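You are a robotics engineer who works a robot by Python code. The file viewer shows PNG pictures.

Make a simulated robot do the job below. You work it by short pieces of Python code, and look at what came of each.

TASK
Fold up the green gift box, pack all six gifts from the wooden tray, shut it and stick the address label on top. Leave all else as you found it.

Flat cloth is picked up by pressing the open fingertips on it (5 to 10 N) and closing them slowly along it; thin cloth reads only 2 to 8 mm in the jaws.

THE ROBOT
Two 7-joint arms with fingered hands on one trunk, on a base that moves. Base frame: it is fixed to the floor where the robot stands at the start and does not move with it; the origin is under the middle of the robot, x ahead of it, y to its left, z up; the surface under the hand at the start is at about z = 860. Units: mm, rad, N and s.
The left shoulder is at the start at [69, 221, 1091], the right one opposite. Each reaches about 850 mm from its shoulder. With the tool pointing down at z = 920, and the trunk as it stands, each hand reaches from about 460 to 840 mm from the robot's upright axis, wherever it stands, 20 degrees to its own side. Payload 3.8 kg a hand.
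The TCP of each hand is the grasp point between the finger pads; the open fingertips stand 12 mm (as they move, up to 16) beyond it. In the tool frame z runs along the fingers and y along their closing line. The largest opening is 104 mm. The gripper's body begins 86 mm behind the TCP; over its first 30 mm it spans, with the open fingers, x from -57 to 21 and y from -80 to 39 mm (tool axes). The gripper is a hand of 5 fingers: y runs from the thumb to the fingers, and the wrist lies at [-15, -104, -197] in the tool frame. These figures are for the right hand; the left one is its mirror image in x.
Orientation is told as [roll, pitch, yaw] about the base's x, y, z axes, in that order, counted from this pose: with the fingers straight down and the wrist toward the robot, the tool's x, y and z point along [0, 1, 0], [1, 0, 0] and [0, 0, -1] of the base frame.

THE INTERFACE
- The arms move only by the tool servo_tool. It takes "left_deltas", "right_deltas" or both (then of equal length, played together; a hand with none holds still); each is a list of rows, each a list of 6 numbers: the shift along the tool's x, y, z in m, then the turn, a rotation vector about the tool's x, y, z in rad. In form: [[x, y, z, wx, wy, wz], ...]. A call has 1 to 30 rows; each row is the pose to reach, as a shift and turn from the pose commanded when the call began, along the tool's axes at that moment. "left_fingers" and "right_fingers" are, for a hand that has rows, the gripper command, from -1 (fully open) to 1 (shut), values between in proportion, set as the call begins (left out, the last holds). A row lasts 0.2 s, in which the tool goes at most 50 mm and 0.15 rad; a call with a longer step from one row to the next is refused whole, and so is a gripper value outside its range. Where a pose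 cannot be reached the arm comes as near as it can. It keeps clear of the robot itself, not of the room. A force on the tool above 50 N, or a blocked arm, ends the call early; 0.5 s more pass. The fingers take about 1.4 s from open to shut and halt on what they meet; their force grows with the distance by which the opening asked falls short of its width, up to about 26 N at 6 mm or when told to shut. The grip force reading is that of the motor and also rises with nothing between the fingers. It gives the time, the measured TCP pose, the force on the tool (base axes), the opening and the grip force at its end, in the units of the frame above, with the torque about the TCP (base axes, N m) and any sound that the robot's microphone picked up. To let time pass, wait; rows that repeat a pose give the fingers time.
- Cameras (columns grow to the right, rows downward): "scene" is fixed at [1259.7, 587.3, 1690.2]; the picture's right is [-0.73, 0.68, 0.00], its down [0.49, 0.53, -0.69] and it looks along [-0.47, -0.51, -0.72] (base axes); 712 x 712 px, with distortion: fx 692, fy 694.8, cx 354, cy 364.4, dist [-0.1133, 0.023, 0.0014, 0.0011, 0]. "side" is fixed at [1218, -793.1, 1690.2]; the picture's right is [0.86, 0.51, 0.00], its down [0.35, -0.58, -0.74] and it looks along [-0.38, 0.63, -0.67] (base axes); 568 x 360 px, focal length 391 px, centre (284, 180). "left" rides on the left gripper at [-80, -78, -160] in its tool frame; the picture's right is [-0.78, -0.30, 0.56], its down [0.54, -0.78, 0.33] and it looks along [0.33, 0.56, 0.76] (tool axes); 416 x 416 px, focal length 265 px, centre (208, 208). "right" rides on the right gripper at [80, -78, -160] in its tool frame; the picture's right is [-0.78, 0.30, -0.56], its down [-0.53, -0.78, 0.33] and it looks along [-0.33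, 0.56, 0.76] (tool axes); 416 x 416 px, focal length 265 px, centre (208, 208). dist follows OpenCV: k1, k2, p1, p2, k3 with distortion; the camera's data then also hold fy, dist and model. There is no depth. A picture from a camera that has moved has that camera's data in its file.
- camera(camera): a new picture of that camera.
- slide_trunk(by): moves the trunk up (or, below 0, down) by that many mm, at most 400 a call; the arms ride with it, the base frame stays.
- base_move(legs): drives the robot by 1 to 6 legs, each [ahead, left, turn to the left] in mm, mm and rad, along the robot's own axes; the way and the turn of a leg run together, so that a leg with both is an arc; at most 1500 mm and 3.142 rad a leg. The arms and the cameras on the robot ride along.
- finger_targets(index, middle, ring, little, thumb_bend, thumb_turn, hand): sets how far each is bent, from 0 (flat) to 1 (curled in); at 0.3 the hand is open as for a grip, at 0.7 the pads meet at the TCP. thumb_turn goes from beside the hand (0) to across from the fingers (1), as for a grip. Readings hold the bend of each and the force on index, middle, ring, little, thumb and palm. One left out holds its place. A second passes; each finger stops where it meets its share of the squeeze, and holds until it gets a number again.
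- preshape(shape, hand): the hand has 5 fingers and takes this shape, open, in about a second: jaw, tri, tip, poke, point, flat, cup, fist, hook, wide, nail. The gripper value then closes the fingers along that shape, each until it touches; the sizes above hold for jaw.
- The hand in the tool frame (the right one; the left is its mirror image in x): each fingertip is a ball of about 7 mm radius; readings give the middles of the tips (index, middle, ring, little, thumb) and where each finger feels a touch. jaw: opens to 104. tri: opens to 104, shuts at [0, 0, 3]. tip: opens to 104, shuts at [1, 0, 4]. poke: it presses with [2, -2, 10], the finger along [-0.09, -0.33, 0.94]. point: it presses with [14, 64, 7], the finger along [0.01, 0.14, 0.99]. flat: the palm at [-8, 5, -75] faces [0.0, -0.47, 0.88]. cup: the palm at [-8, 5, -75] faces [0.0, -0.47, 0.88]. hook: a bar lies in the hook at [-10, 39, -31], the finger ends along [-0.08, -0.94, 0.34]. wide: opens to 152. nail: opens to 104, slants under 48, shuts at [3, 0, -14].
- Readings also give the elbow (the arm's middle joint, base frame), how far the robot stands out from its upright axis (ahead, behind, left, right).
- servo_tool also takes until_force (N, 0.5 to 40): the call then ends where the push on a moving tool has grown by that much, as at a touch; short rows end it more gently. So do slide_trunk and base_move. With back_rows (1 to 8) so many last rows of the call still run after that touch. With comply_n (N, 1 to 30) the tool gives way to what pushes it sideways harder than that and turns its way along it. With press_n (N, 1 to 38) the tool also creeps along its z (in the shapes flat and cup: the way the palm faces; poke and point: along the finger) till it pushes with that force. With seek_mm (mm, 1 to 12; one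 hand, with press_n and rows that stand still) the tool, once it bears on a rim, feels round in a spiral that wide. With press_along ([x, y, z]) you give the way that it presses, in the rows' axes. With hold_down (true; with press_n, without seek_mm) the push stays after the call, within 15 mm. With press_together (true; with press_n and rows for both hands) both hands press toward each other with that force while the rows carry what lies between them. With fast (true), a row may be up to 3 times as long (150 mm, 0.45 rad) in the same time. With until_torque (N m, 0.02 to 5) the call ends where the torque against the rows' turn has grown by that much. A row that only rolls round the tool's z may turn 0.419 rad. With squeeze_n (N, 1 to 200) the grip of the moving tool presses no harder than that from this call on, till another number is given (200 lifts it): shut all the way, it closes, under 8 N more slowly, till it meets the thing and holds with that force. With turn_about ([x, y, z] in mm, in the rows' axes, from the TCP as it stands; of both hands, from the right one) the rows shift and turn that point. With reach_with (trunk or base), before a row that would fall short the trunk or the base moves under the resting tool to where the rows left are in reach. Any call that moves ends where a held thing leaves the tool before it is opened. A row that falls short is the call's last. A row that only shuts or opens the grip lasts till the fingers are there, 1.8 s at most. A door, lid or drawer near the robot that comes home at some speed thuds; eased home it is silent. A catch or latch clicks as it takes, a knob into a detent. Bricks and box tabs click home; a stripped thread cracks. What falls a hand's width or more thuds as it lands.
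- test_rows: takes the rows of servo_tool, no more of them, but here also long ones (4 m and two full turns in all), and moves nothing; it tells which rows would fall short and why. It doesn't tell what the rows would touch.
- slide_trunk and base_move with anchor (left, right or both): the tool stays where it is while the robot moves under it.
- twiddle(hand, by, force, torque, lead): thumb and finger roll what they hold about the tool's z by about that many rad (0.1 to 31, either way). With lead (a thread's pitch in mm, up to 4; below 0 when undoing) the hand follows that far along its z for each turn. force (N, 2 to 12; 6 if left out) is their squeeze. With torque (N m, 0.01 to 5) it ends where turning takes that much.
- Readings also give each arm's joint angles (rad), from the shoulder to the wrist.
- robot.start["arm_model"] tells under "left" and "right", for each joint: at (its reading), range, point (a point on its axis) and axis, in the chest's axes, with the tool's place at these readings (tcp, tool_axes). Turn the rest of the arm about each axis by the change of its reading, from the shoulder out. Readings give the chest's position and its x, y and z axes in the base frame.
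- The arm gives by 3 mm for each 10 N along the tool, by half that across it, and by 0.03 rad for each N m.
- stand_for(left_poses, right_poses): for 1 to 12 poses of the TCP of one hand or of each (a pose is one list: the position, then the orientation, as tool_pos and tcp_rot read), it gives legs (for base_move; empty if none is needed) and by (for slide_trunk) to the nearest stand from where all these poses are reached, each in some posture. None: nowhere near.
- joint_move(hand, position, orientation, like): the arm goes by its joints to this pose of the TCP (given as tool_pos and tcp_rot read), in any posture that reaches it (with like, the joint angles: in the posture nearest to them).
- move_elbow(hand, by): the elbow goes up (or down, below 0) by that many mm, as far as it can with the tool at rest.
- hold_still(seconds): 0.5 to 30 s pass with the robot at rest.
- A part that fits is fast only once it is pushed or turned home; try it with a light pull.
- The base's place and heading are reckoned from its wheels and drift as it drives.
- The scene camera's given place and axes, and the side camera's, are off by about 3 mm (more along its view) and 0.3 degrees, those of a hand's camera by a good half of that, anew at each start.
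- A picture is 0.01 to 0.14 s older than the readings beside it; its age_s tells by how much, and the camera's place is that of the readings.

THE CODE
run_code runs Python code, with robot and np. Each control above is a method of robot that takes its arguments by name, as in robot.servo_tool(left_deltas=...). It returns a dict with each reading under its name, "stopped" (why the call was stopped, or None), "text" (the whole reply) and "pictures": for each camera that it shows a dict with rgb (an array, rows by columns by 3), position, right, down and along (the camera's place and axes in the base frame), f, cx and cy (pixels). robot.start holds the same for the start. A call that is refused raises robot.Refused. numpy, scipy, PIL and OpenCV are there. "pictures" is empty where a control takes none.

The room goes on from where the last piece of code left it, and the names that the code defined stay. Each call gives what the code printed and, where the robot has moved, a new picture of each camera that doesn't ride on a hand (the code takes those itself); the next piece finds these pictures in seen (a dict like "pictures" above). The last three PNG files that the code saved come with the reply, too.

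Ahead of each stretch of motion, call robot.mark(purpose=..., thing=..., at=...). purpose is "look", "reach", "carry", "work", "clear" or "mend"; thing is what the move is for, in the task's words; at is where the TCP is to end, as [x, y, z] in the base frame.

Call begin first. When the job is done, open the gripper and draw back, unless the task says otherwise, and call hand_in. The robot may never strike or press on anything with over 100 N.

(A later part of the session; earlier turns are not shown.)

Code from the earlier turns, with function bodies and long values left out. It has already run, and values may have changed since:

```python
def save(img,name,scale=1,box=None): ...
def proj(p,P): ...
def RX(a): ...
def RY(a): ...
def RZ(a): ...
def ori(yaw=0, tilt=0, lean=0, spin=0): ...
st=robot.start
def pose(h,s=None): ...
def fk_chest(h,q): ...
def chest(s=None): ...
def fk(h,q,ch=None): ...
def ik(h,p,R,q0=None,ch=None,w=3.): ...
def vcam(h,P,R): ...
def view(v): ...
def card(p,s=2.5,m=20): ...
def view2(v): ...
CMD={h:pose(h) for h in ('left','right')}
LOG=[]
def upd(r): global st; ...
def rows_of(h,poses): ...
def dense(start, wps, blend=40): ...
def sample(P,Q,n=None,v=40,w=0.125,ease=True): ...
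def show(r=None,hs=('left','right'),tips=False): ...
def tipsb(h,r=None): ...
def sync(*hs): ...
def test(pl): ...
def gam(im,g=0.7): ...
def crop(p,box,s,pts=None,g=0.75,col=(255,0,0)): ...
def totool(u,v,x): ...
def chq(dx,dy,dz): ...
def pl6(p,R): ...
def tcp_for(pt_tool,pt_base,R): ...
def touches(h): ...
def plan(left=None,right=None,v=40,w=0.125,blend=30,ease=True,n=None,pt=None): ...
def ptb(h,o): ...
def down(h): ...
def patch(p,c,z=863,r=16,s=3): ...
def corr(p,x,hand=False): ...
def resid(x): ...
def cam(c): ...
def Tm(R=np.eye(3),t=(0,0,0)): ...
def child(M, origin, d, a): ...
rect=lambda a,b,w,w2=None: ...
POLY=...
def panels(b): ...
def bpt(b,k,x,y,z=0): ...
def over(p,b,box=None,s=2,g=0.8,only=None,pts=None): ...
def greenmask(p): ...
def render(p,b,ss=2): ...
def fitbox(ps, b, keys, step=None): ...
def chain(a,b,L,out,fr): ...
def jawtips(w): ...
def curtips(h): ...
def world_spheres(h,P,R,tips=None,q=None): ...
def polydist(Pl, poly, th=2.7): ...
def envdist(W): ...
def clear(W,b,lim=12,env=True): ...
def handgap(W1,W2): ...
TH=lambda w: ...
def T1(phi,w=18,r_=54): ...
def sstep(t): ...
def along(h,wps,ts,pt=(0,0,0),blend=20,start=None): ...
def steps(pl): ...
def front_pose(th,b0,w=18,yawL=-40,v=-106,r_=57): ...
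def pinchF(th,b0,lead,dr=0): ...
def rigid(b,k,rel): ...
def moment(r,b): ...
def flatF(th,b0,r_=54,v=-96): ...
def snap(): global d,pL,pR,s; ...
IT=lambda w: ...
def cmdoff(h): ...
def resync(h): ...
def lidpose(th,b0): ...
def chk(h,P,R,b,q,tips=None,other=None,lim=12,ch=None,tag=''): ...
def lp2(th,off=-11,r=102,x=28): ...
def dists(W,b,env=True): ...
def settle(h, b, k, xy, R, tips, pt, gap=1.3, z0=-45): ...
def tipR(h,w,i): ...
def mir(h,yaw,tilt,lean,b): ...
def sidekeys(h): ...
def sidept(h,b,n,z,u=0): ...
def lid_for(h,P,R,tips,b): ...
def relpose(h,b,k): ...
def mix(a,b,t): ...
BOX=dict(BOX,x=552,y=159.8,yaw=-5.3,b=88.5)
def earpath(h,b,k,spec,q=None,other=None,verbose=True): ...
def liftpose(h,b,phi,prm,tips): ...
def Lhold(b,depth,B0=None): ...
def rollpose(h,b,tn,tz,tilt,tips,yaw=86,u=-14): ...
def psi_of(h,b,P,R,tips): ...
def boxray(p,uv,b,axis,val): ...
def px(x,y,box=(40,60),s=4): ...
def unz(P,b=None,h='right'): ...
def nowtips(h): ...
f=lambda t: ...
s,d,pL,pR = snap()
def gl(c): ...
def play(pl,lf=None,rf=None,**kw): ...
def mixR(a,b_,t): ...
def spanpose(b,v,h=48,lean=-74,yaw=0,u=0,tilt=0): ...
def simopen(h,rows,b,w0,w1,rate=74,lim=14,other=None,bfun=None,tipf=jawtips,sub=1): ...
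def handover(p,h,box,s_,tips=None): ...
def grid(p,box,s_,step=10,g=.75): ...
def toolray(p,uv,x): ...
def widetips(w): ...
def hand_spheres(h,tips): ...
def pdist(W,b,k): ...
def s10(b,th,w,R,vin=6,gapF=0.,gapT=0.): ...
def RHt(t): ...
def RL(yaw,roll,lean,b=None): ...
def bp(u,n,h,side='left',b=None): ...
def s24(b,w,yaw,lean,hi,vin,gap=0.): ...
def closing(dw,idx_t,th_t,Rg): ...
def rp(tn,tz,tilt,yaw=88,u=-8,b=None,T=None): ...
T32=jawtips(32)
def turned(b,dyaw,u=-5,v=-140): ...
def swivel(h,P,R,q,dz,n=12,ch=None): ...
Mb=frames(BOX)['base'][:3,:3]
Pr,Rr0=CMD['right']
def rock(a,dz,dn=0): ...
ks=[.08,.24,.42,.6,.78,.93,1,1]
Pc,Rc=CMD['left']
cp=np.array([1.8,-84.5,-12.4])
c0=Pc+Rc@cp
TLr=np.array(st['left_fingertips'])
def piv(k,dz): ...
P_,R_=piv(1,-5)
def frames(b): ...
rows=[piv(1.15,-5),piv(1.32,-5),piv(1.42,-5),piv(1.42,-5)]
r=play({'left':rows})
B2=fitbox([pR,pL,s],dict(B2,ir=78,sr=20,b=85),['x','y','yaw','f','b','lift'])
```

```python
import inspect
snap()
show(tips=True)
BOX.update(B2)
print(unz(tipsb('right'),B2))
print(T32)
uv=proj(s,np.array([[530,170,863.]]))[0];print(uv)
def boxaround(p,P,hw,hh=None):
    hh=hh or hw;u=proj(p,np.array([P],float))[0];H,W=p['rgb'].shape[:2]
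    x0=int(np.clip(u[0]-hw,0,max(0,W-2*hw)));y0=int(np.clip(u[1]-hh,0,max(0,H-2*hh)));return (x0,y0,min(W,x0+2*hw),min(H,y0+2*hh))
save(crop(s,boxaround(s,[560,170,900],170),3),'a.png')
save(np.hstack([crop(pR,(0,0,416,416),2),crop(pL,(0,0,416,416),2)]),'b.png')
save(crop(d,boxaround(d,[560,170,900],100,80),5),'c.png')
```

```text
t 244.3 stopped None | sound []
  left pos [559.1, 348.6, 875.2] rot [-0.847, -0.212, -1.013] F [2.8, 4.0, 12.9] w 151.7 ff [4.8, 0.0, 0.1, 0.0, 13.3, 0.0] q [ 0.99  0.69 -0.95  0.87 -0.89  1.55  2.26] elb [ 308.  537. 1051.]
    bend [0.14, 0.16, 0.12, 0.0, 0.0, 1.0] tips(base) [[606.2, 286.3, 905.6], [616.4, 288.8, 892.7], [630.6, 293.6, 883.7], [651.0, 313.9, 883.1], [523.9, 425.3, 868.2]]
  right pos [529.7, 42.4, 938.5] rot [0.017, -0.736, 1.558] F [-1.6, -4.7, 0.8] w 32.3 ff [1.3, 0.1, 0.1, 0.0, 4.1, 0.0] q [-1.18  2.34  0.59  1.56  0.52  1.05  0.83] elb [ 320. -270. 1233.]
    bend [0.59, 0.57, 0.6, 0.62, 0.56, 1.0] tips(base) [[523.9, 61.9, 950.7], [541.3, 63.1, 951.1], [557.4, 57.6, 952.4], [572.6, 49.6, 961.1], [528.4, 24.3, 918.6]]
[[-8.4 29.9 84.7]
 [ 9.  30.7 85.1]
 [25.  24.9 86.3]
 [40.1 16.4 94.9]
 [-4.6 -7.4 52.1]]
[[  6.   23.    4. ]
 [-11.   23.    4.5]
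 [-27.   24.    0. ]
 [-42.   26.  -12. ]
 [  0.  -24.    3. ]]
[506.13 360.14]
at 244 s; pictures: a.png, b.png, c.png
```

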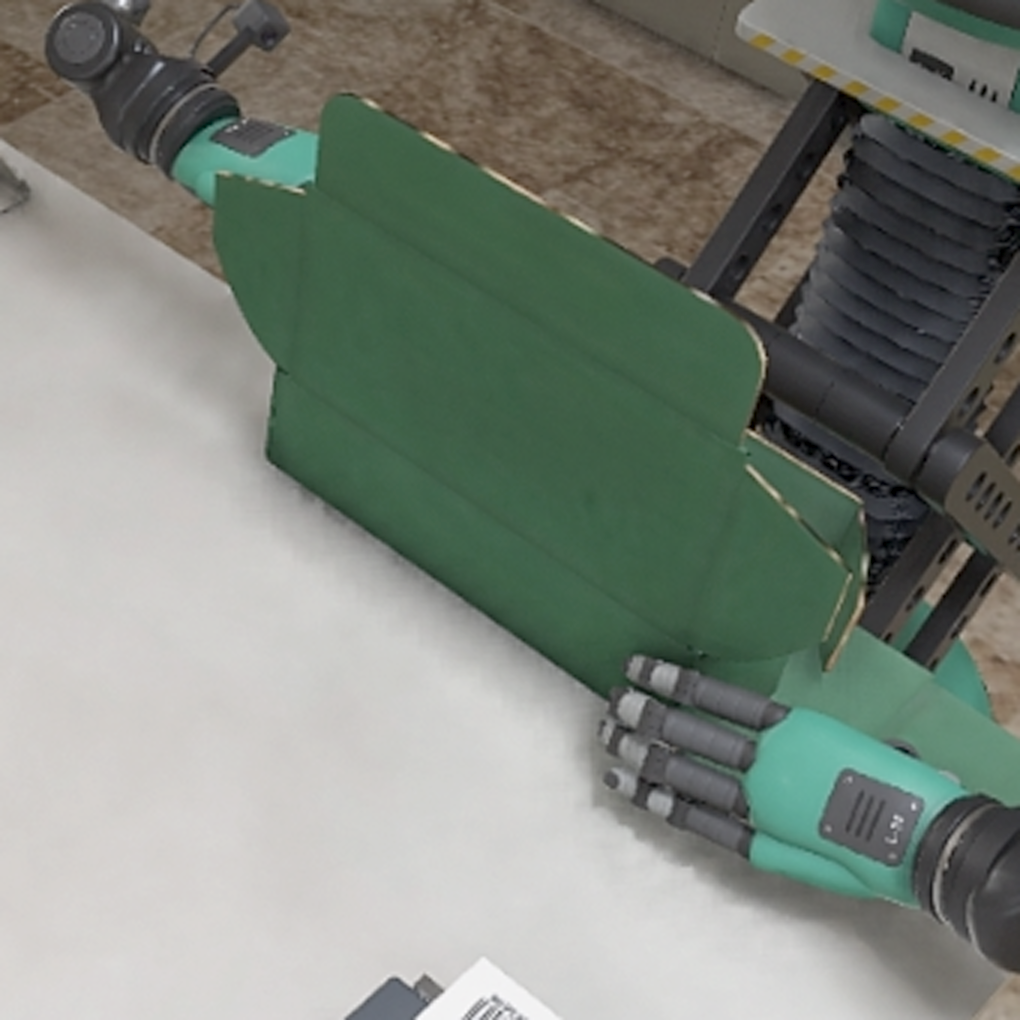

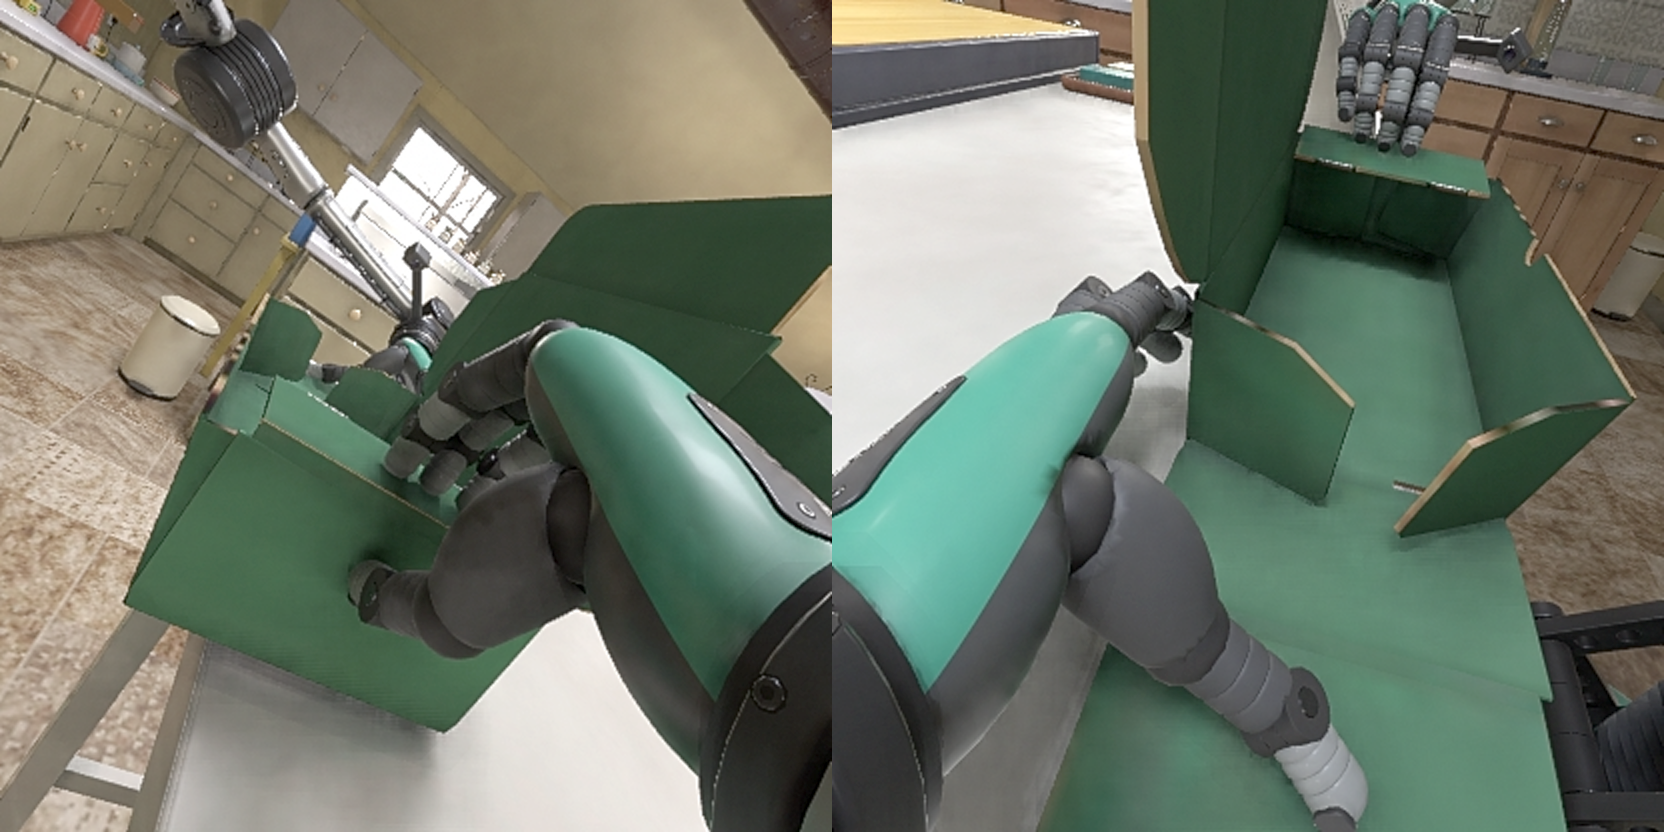

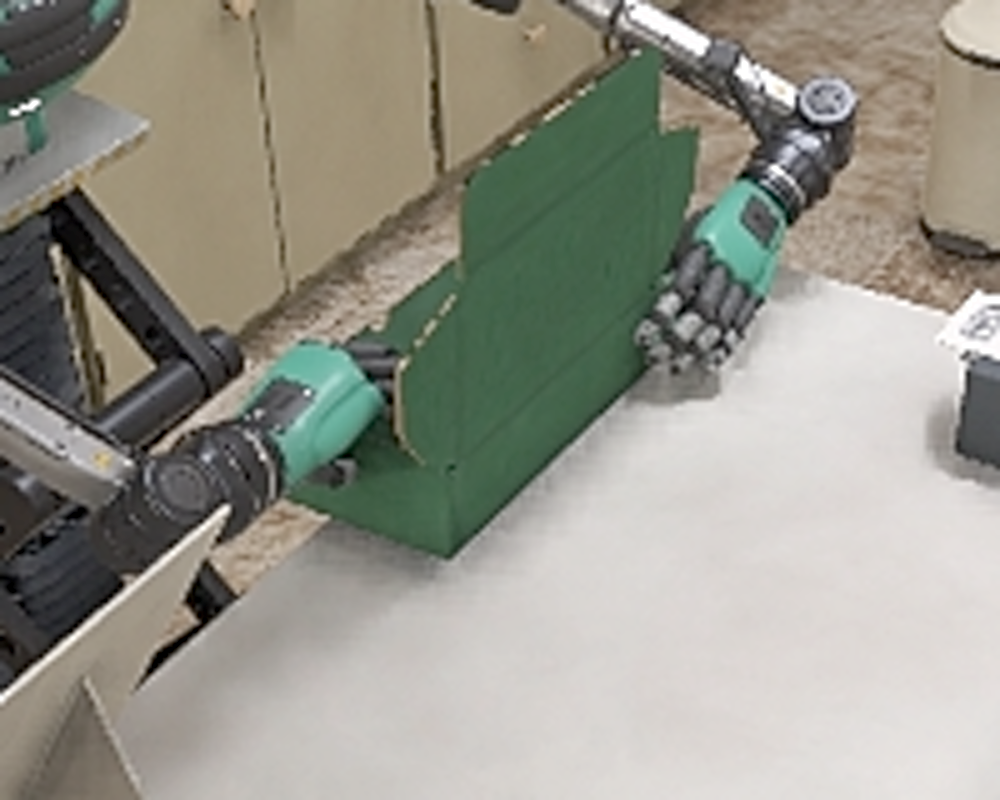

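```python
save(crop(pL,(215,50,355,160),8,g=0.55),'a.png')
save(over(pL,B2,(215,50,355,160),8,g=0.55),'b.png')
save(np.hstack([crop(pR,(50,130,260,380),4,g=0.6),over(pR,B2,(50,130,260,380),4,g=0.6)]),'c.png')
print({k:np.round(v,1).tolist() for k,v in POLY.items() if k in('fr','br','orr','sr','ir','front','wr','tuck','lid')})
print(CMD['right'][0],pose('right')[0],CMD['left'][0],pose('left')[0],cmdoff('left'),cmdoff('right'))
```

```text
{'front': [[0.0, -137.0], [70.5, -137.0], [70.5, -11.0], [63.0, -7.0], [60.5, 0.0], [63.0, 7.0], [70.5, 11.0], [70.5, 137.0], [0.0, 137.0]], 'lid': [[0.0, -129.5], [133.0, -129.5], [133.0, 129.5], [0.0, 129.5]], 'tuck': [[0.0, -125.5], [48.0, -125.5], [60.0, -120.0], [65.0, -108.0], [65.0, 108.0], [60.0, 120.0], [48.0, 125.5], [0.0, 125.5]], 'fr': [[0.0, -2.5], [62.0, -2.5], [64.5, -5.0], [64.5, -51.0], [40.0, -66.0], [0.0, -68.0]], 'br': [[0.0, 2.5], [62.0, 2.5], [64.5, 5.0], [64.5, 51.0], [40.0, 66.0], [0.0, 68.0]], 'wr': [[0, 1], [12, 4], [23, 12], [44, 34], [63, 58], [63, 104], [0, 127]], 'sr': [[0.0, -66.5], [7.0, -66.5], [7.0, 66.5], [0.0, 66.5]], 'ir': [[0.0, -66.5], [70.0, -63.0], [70.0, 63.0], [0.0, 66.5]]}
[530.58  43.11 937.91] [529.7  42.4 938.5] [556.31 347.29 869.53] [559.1 348.6 875.2] [-4.01 -1.8  -4.07] [ 0.88  0.71 -0.59]
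at 244 s; pictures: scene, side, a.png, b.png, c.png
```

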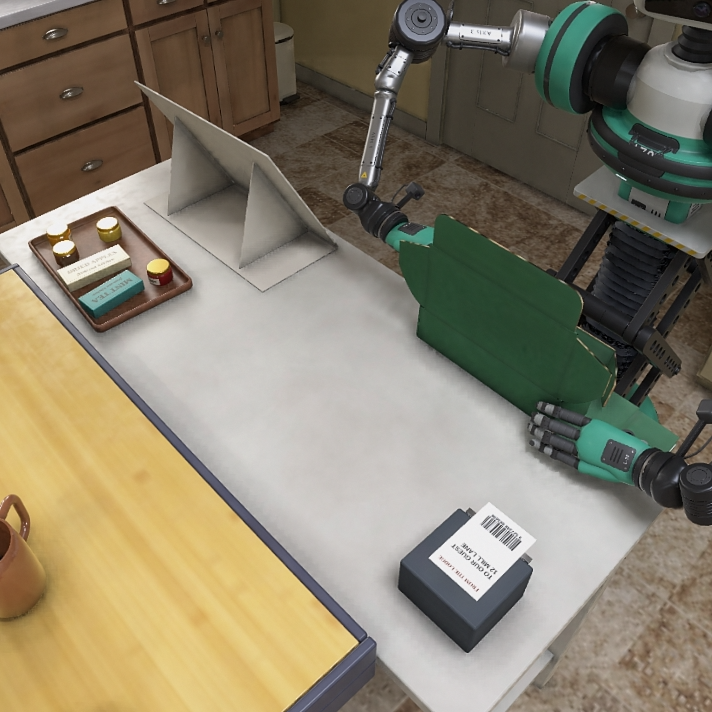

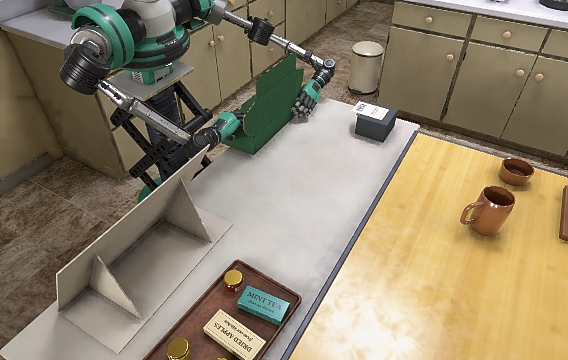

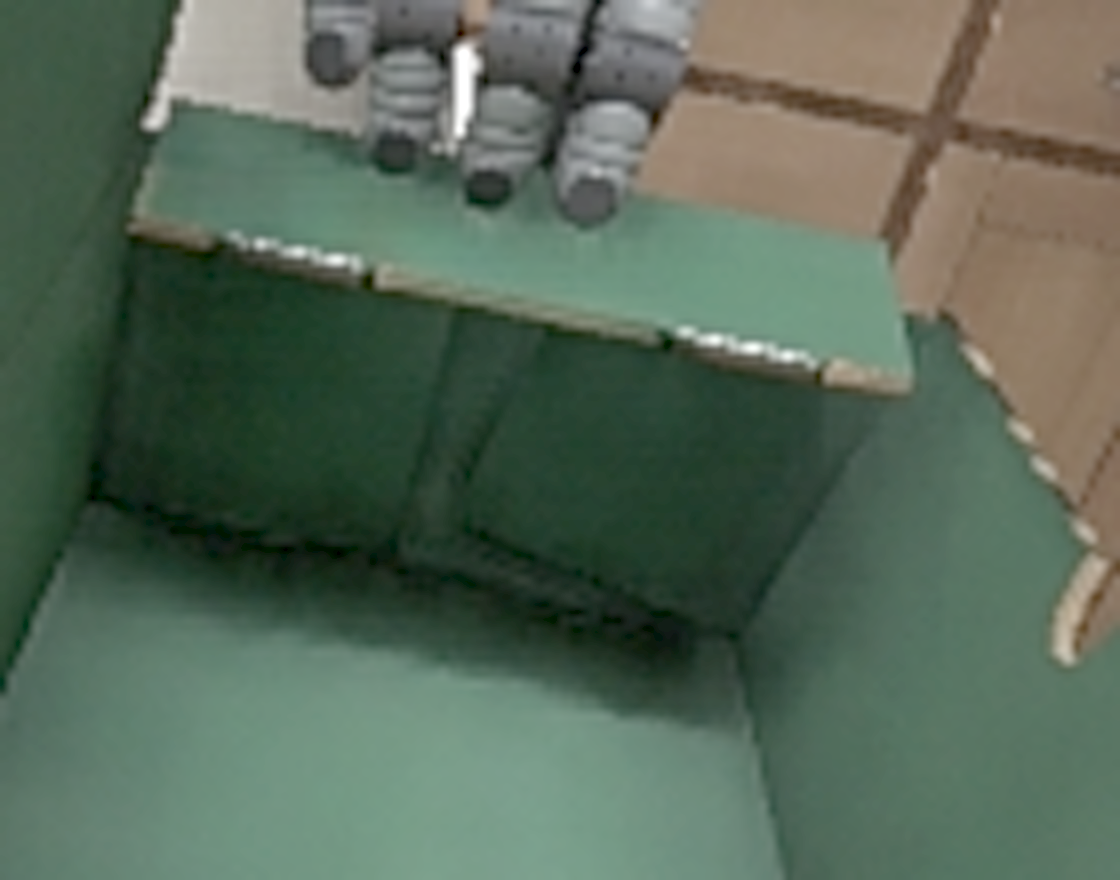

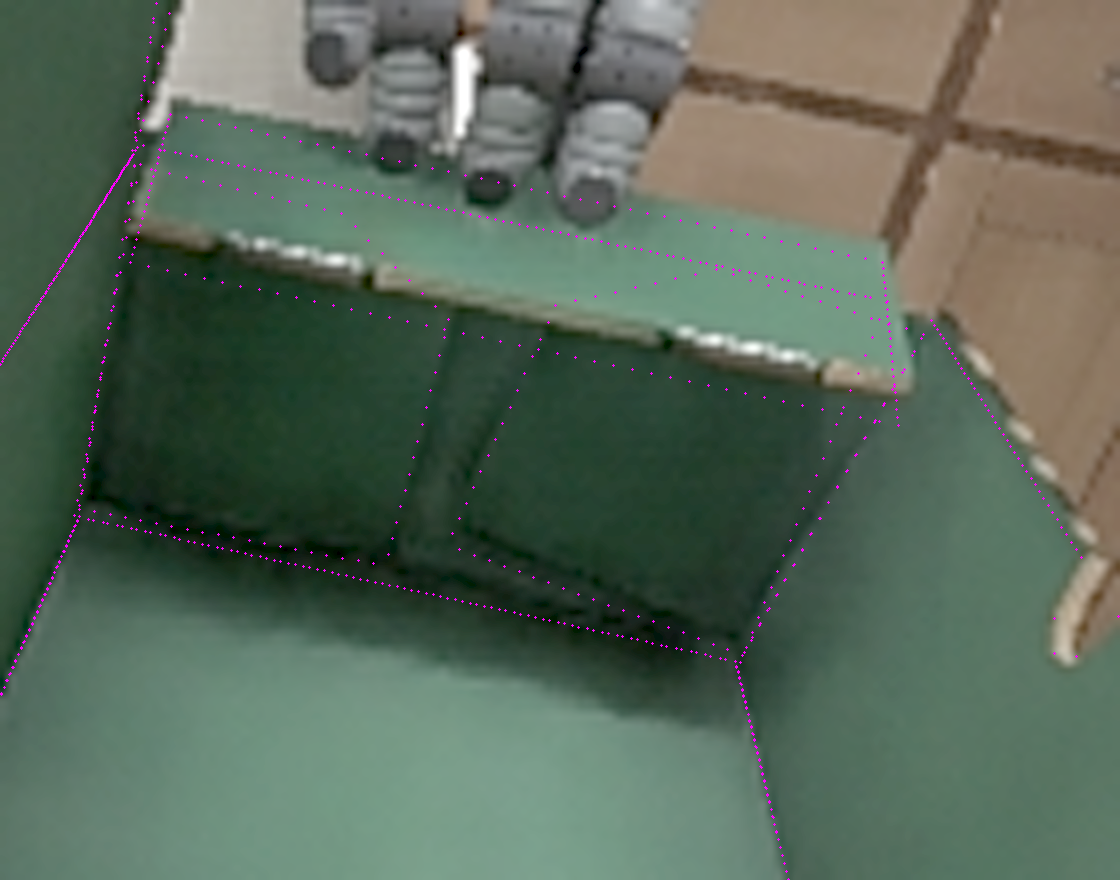

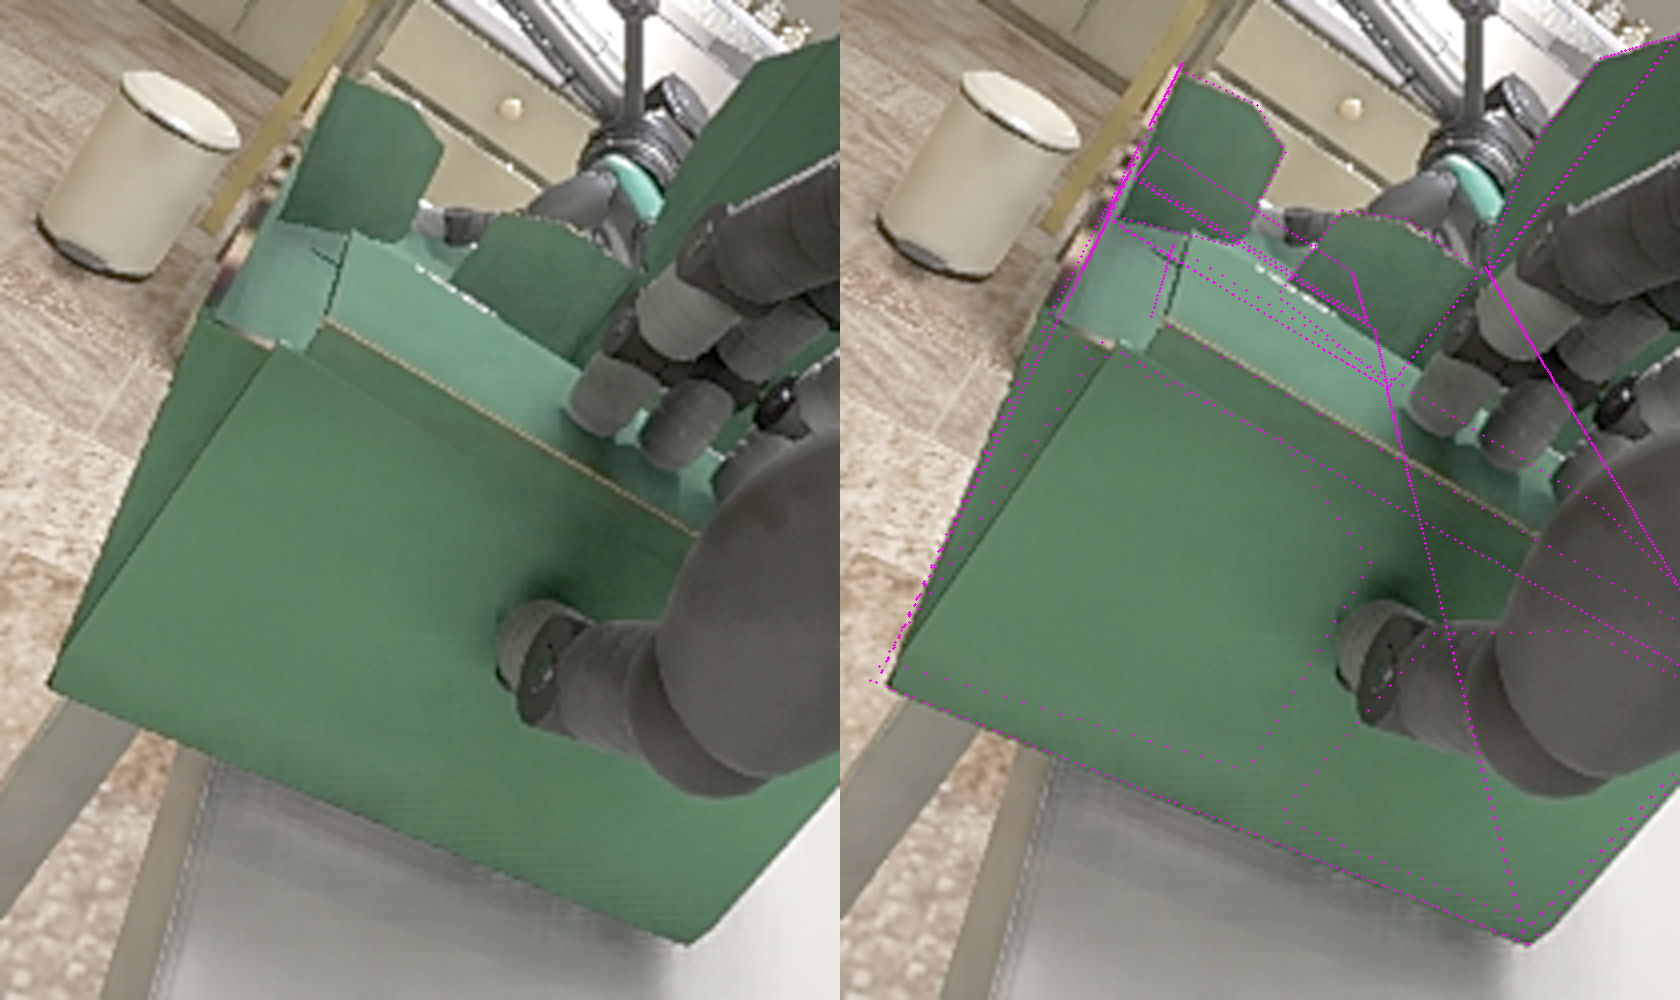

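```python
B3=dict(B2,lift=0)
Pc,Rc=CMD['right'];thc=Pc+Rc@T32[4]
print('cmd thumb',unz(thc,B3),'meas',unz(tipsb('right')[4],B3))
n0=unz(thc,B3)[0,1];u0=unz(thc,B3)[0,0];z0=unz(thc,B3)[0,2]
wps=[rp(n0-0.3,z0-3,30,88,u0,B3,T32),rp(n0-0.8,z0-7.5,15,88,u0,B3,T32),rp(n0-1.2,42,9,88,u0,B3,T32),rp(n0-1.5,36,5,88,u0,B3,T32)]
pl=plan(right=wps,v=5,w=0.07,blend=8,pt={'right':T32[4]})
q=np.array(st['right_joint angles'])
for i,(P,R) in enumerate(pl['right']):
    q=chk('right',P,R,dict(B3,sr=60,ir=85),q,T32,lim=4,tag=str(i)+str(unz(T32[[0,4]]@R.T+P,B3).tolist()))
test(pl)
```

```text
cmd thumb [[-2.7 -3.7 56.6]] meas [[-4.6 -6.7 55.6]]
0[[-7.4, 34.1, 87.8], [-2.6, -2.1, 57.6]] [531.  45. 939.] ik 0.0 0.0 m 0.0 [-1.12  2.4   0.5   1.56  0.6   1.06  0.79]  | thumb-or:-7 thumb-br:3 thumb-fr:3
1[[-7.3, 38.3, 88.4], [-2.5, 1.1, 59.5]] [531.  49. 940.] ik 0.0 0.0 m 0.03 [-1.09  2.41  0.49  1.59  0.59  1.03  0.81]  | thumb-or:-6 thumb-fr:2 thumb-sr:3
2[[-7.1, 43.3, 89.1], [-2.4, 4.8, 61.8]] [531.  53. 942.] ik 0.0 0.0 m 0.07 [-1.06  2.43  0.47  1.61  0.59  0.98  0.82]  | thumb-or:-8 thumb-sr:-1 thumb-ir:1 thumb-fr:3
3[[-6.9, 48.2, 89.8], [-2.3, 8.6, 64.1]] [531.  58. 943.] ik 0.0 0.0 m 0.09 [-1.02  2.44  0.46  1.64  0.58  0.94  0.85]  | thumb-or:-8 thumb-sr:-6 thumb-ir:-3
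4[[-6.7, 53.1, 90.4], [-2.1, 12.4, 66.5]] [531.  62. 945.] ik 0.0 0.0 m 0.07 [-0.99  2.47  0.45  1.66  0.57  0.9   0.87]  | thumb-sr:-8 thumb-ir:-7 thumb-or:-5
5[[-6.6, 57.5, 88.7], [-2.0, 15.5, 67.2]] [531.  66. 944.] ik 0.0 0.0 m 0.04 [-0.95  2.5   0.43  1.68  0.56  0.85  0.9 ]  | thumb-ir:-8 thumb-sr:-7 thumb-or:-2
6[[-6.5, 59.5, 83.4], [-2.0, 16.2, 64.7]] [531.  68. 940.] ik 0.0 0.0 m 0.0 [-0.92  2.54  0.42  1.7   0.54  0.8   0.94]  | thumb-ir:-8 thumb-sr:-8 thumb-or:-3
7[[-6.4, 61.3, 78.0], [-2.0, 16.9, 62.1]] [531.  69. 937.] ik 0.0 0.0 m 0.0 [-0.92  2.54  0.45  1.71  0.44  0.74  1.03]  | thumb-ir:-8 thumb-sr:-8 thumb-or:-4
8[[-6.4, 62.9, 72.5], [-1.9, 17.5, 59.6]] [531.  71. 933.] ik 0.0 0.0 m 0.0 [-0.92  2.54  0.49  1.72  0.32  0.69  1.14]  | thumb-sr:-8 thumb-ir:-7 thumb-or:-3
9[[-6.3, 64.0, 66.7], [-1.9, 18.0, 56.4]] [531.  72. 928.] ik 0.0 0.0 m 0.0 [-0.93  2.54  0.52  1.72  0.2   0.65  1.25]  | thumb-sr:-9 thumb-ir:-6 thumb-or:-5
10[[-6.3, 64.6, 61.0], [-1.9, 18.1, 52.6]] [531.  72. 923.] ik 0.0 0.0 m 0.0 [-0.94  2.54  0.55  1.73  0.1   0.62  1.34]  | thumb-sr:-9 thumb-ir:-5 thumb-or:-5 thumb-fr:3
11[[-6.3, 65.0, 55.3], [-1.9, 18.3, 48.8]] [531.  73. 919.] ik 0.0 0.0 m 0.0 [-0.96  2.54  0.58  1.73  0.    0.6   1.44]  | thumb-sr:-9 thumb-ir:-6 thumb-or:-6 thumb-fr:2
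12[[-6.2, 65.3, 49.7], [-1.9, 18.4, 45.0]] [531.  73. 914.] ik 0.0 0.0 m 0.0 [-0.97  2.54  0.61  1.72 -0.1   0.59  1.53]  | thumb-sr:-10 thumb-ir:-6 thumb-or:-6 thumb-fr:0
13[[-6.2, 65.5, 45.8], [-1.9, 18.4, 42.2]] [531.  73. 911.] ik 0.0 0.0 m 0.0 [-0.99  2.54  0.63  1.72 -0.17  0.58  1.59]  | thumb-sr:-9 thumb-ir:-6 thumb-or:-6 thumb-fr:-1
14[[-6.2, 65.5, 44.2], [-1.9, 18.4, 41.1]] [531.  73. 909.] ik 0.0 0.0 m 0.0 [-0.99  2.54  0.64  1.72 -0.2   0.58  1.62]  | thumb-sr:-10 thumb-ir:-6 thumb-or:-6 thumb-fr:-1
15 rows: every row is in reach
right fingertips at the last pose, as now bent (base frame): [[525.0, 96.0, 907.0], [542.0, 97.0, 907.0], [559.0, 94.0, 911.0], [574.0, 92.0, 923.0], [529.0, 47.0, 904.0]]
at 244 s; pictures: scene, side
```

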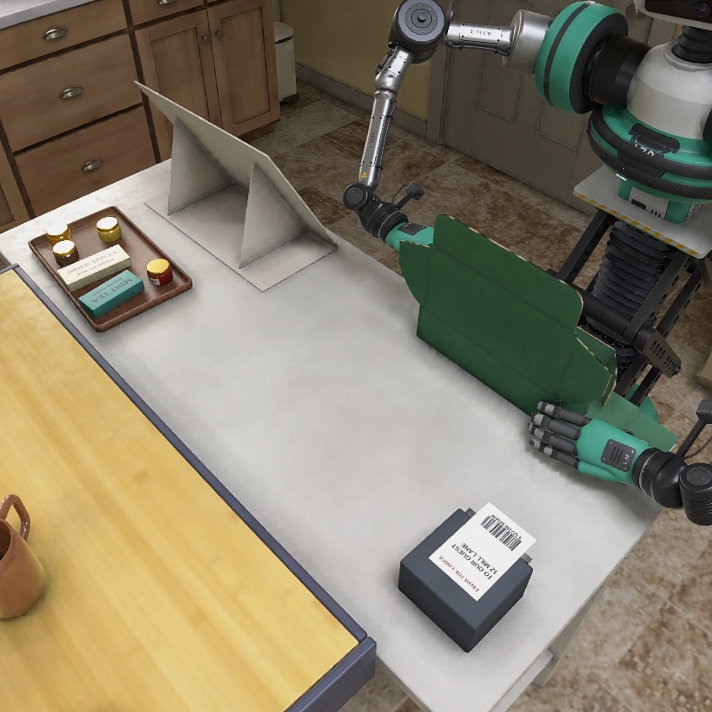

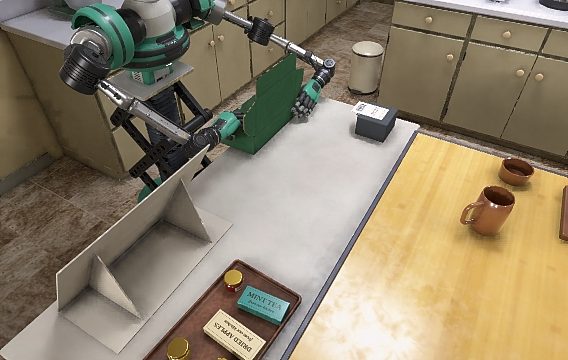

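```python
Tm_=np.array(st['right_fingertips']);print(Tm_)
thc=Pc+Rc@Tm_[4];u0,n0,z0=unz(thc,B3)[0];print(u0,n0,z0)
def tw(n,z,tilt,yaw=88,u=None,b=None): b=b or B3;return (sidept('right',b,n,z,u0 if u is None else u),mir('right',yaw,tilt,0,b))
wps=[tw(n0,z0-3,30),tw(n0-0.3,z0-7.5,15),tw(n0-0.8,42,9),tw(n0-1.0,36,5)]
pl=plan(right=wps,v=5,w=0.07,blend=8,pt={'right':Tm_[4]})
q=np.array(st['right_joint angles'])
for i,(P,R) in enumerate(pl['right']):
    q=chk('right',P,R,dict(B3,sr=60,ir=85),q,Tm_,lim=4,tag=str(i)+str(unz(Tm_[[0,4]]@R.T+P,B3).tolist()))
test(pl)
for L in LOG[-8:]: print(L['t'],L['right_fingertips'][4],L['right_fingertips'][0],L['right_finger forces'],L['right_ft_force'],L['right_tool_pos'])
```

```text
[[  6.   22.6   4.1]
 [-11.4  23.9   4.4]
 [-27.5  20.9  -0.3]
 [-42.6  20.9 -12.3]
 [  1.  -26.8   2.6]]
-3.7 -6.1 55.0
0[[-7.5, 32.6, 85.5], [-3.7, -6.1, 54.6]] [531.  44. 937.] ik 0.0 0.0 m 0.0 [-1.12  2.39  0.5   1.56  0.59  1.05  0.8 ]  | thumb-or:-4 thumb-fr:2
1[[-7.4, 34.3, 82.4], [-3.7, -6.1, 53.8]] [531.  45. 935.] ik 0.0 0.0 m 0.04 [-1.08  2.41  0.48  1.59  0.57  1.    0.82]  | thumb-or:-4 thumb-fr:2
2[[-7.3, 36.2, 78.7], [-3.7, -6.1, 52.8]] [531.  46. 933.] ik 0.0 0.0 m 0.09 [-1.04  2.43  0.46  1.62  0.55  0.94  0.84]  | thumb-or:-4 thumb-fr:2
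3[[-7.2, 37.8, 74.8], [-3.7, -6.1, 51.8]] [531.  47. 930.] ik 0.0 0.0 m 0.08 [-0.99  2.46  0.43  1.65  0.53  0.89  0.87]  | thumb-or:-4 thumb-fr:2
4[[-7.1, 39.2, 70.6], [-3.7, -6.2, 50.7]] [531.  48. 928.] ik 0.0 0.0 m 0.04 [-0.96  2.5   0.4   1.67  0.52  0.84  0.91]  | thumb-or:-4 thumb-fr:2
5[[-7.1, 40.3, 66.3], [-3.7, -6.3, 49.5]] [531.  49. 925.] ik 0.0 0.0 m 0.0 [-0.92  2.54  0.38  1.69  0.5   0.8   0.94]  | thumb-or:-3 thumb-fr:2
6[[-7.0, 41.3, 62.0], [-3.7, -6.3, 48.3]] [531.  49. 922.] ik 0.0 0.0 m 0.0 [-0.91  2.54  0.41  1.7   0.4   0.74  1.04]  | thumb-or:-3 thumb-fr:2
7[[-7.0, 42.0, 56.9], [-3.7, -6.5, 46.5]] [531.  50. 918.] ik 0.0 0.0 m 0.0 [-0.91  2.54  0.45  1.71  0.27  0.69  1.16]  | thumb-or:-3 thumb-fr:2
8[[-7.0, 42.2, 50.6], [-3.7, -6.8, 43.2]] [531.  50. 914.] ik 0.0 0.0 m 0.0 [-0.92  2.54  0.49  1.72  0.14  0.65  1.28]  | thumb-or:-3 thumb-fr:1
9[[-7.0, 42.3, 44.6], [-3.7, -7.0, 39.7]] [531.  50. 909.] ik 0.0 0.0 m 0.0 [-0.93  2.54  0.52  1.72  0.03  0.62  1.39]  | thumb-or:-3 thumb-fr:1 idx-ir:3 ring-ir:3 mid-ir:4
10[[-7.0, 42.4, 40.6], [-3.7, -7.1, 37.1]] [531.  50. 905.] ik 0.0 0.0 m 0.0 [-0.95  2.54  0.54  1.72 -0.05  0.61  1.46]  | thumb-or:-3 idx-ir:1 ring-ir:1 thumb-fr:1 mid-ir:2
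11[[-7.0, 42.4, 38.8], [-3.7, -7.1, 36.0]] [531.  50. 904.] ik 0.0 0.0 m 0.0 [-0.95  2.54  0.55  1.72 -0.09  0.6   1.49]  | thumb-or:-3 idx-ir:0 ring-ir:0 mid-ir:1 thumb-fr:1
12 rows: every row is in reach
right fingertips at the last pose, as now bent (base frame): [[525.0, 73.0, 902.0], [542.0, 75.0, 902.0], [559.0, 71.0, 906.0], [574.0, 69.0, 917.0], [529.0, 24.0, 899.0]]
231.9 [-0.4, -23.9, 2.5] [5.6, 20.5, 3.5] [4.5, 1.1, 0.2, 0.0, 5.6, 0.0] [1.2, -3.5, 6.9] [530.8, 42.7, 921.7]
233.2 [-0.4, -23.9, 2.5] [6.0, 22.6, 4.1] [4.2, 1.1, 0.4, 0.0, 3.7, 0.0] [-0.2, -1.4, 5.0] [529.9, 45.6, 923.2]
234.4 [-0.4, -23.9, 2.5] [6.0, 22.6, 4.1] [4.6, 1.5, 0.3, 0.0, 5.0, 0.1] [0.1, -2.9, 5.5] [529.9, 45.5, 923.0]
237.2 [-0.4, -23.9, 2.5] [6.0, 22.6, 4.1] [3.0, 1.3, 0.6, 0.1, 4.1, 0.1] [-0.8, -1.5, 4.5] [530.0, 45.6, 922.7]
238.7 [-0.4, -23.9, 2.5] [6.0, 22.6, 4.1] [2.6, 1.2, 0.4, 0.0, 3.3, 0.0] [0.3, -1.8, 4.3] [531.9, 45.2, 922.7]
240.8 [-0.2, -27.6, 4.5] [6.0, 22.6, 4.1] [1.0, 0.0, 0.0, 0.1, 4.0, 0.1] [0.9, -4.3, 0.7] [530.5, 43.6, 939.8]
242.8 [1.0, -26.9, 4.5] [6.0, 22.6, 4.1] [1.4, 0.2, 0.0, 0.0, 6.0, 0.0] [-0.8, -6.3, 0.0] [529.2, 42.1, 938.4]
244.3 [1.0, -26.8, 2.6] [6.0, 22.6, 4.1] [1.3, 0.1, 0.1, 0.0, 4.1, 0.0] [-1.6, -4.7, 0.8] [529.7, 42.4, 938.5]
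at 244 s; pictures: scene, side
```

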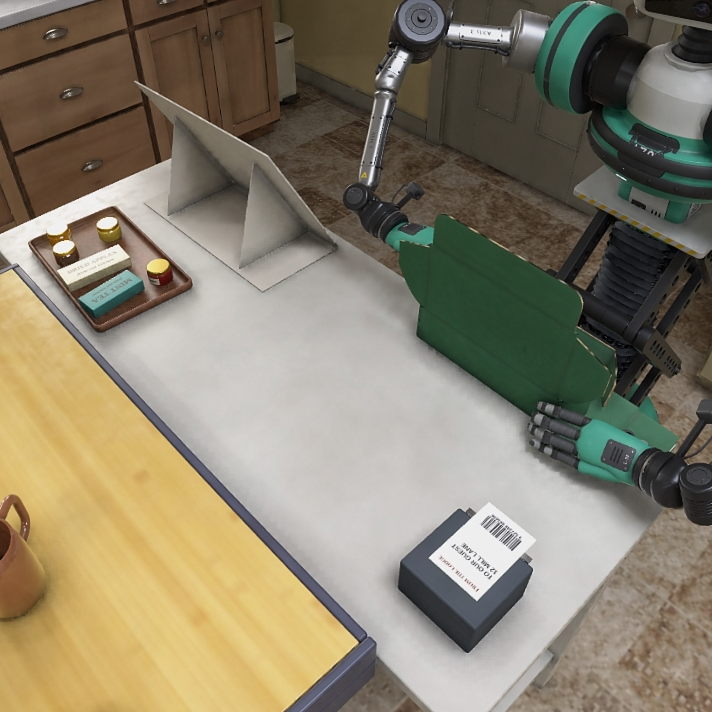

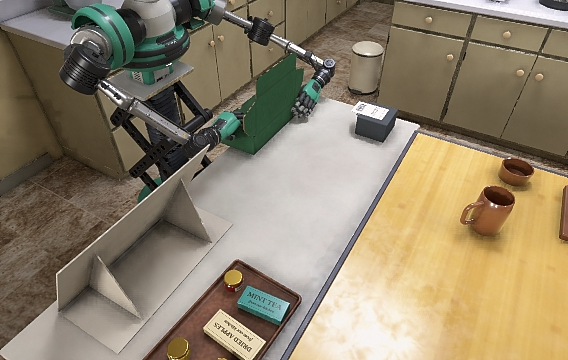

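```python
wps=[tw(n0-0.3,z0-3,30),tw(n0-1.6,z0-7.5,15),tw(n0-2.8,42,9),tw(n0-3.5,36,5)]
pl=plan(right=wps,v=5,w=0.08,blend=8,pt={'right':Tm_[4]})
robot.mark(purpose='work',thing='right inner side wall of the green gift box',at=pl['right'][-1][0].round().tolist())
r=play(pl,until_force=18)
print(r['text'][:300]);show(r,tips=True);print(st['right_fingertips']);print(unz(tipsb('right'),B3))
snap()
save(crop(pL,(215,50,355,160),7,g=0.55),'a.png')
save(np.hstack([crop(pR,(0,0,416,416),2,g=0.6),crop(pL,(0,0,416,416),2,g=0.6)]),'b.png')
```

```text
t: 247.0
left_tool_pos: [559.4, 347.5, 874.5]
left_tcp_rot: [-0.848, -0.209, -1.017]
left_ft_force: [2.3, 2.3, 13.0]
left_ft_torque: [1.12, 0.66, 0.44]
left_grip_width: 151.1
left_grip_force: 0.0
left_shape: wide
left_bend: [0.14, 0.16, 0.12, 0.0, 0.0, 1.0]
left_finger forces: [3.8, 0.0, 0.1, 0.0, 1
t 247.0 stopped None | sound []
  left pos [559.4, 347.5, 874.5] rot [-0.848, -0.209, -1.017] F [2.3, 2.3, 13.0] w 151.1 ff [3.8, 0.0, 0.1, 0.0, 13.8, 0.0] q [ 0.99  0.69 -0.95  0.88 -0.89  1.55  2.27] elb [ 310.  538. 1051.]
    bend [0.14, 0.16, 0.12, 0.0, 0.0, 1.0] tips(base) [[606.4, 284.5, 905.0], [616.5, 287.4, 891.7], [630.7, 292.2, 882.7], [651.2, 312.4, 882.1], [524.5, 425.4, 867.6]]
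  right pos [530.9, 47.4, 907.5] rot [0.0, -0.09, 1.56] F [0.1, -2.2, 6.1] w 32.0 ff [2.3, 0.0, 0.4, 0.0, 3.9, 0.0] q [-0.9   2.57  0.49  1.73  0.02  0.61  1.42] elb [ 336. -215. 1302.]
    bend [0.59, 0.58, 0.6, 0.62, 0.58, 1.0] tips(base) [[525.0, 68.7, 904.7], [541.9, 71.5, 906.5], [558.6, 67.9, 909.7], [573.7, 66.6, 921.6], [532.2, 23.2, 903.0]]
[[6.1, 20.9, 4.7], [-10.7, 24.0, 3.2], [-27.5, 20.9, -0.3], [-42.6, 20.9, -12.3], [-1.6, -24.5, 2.3]]
[[-7.1 37.7 41.7]
 [ 9.8 40.1 43.5]
 [26.5 36.2 46.7]
 [41.5 34.7 58.6]
 [-0.8 -7.9 40. ]]
at 247 s; pictures: scene, side, a.png, b.png
```

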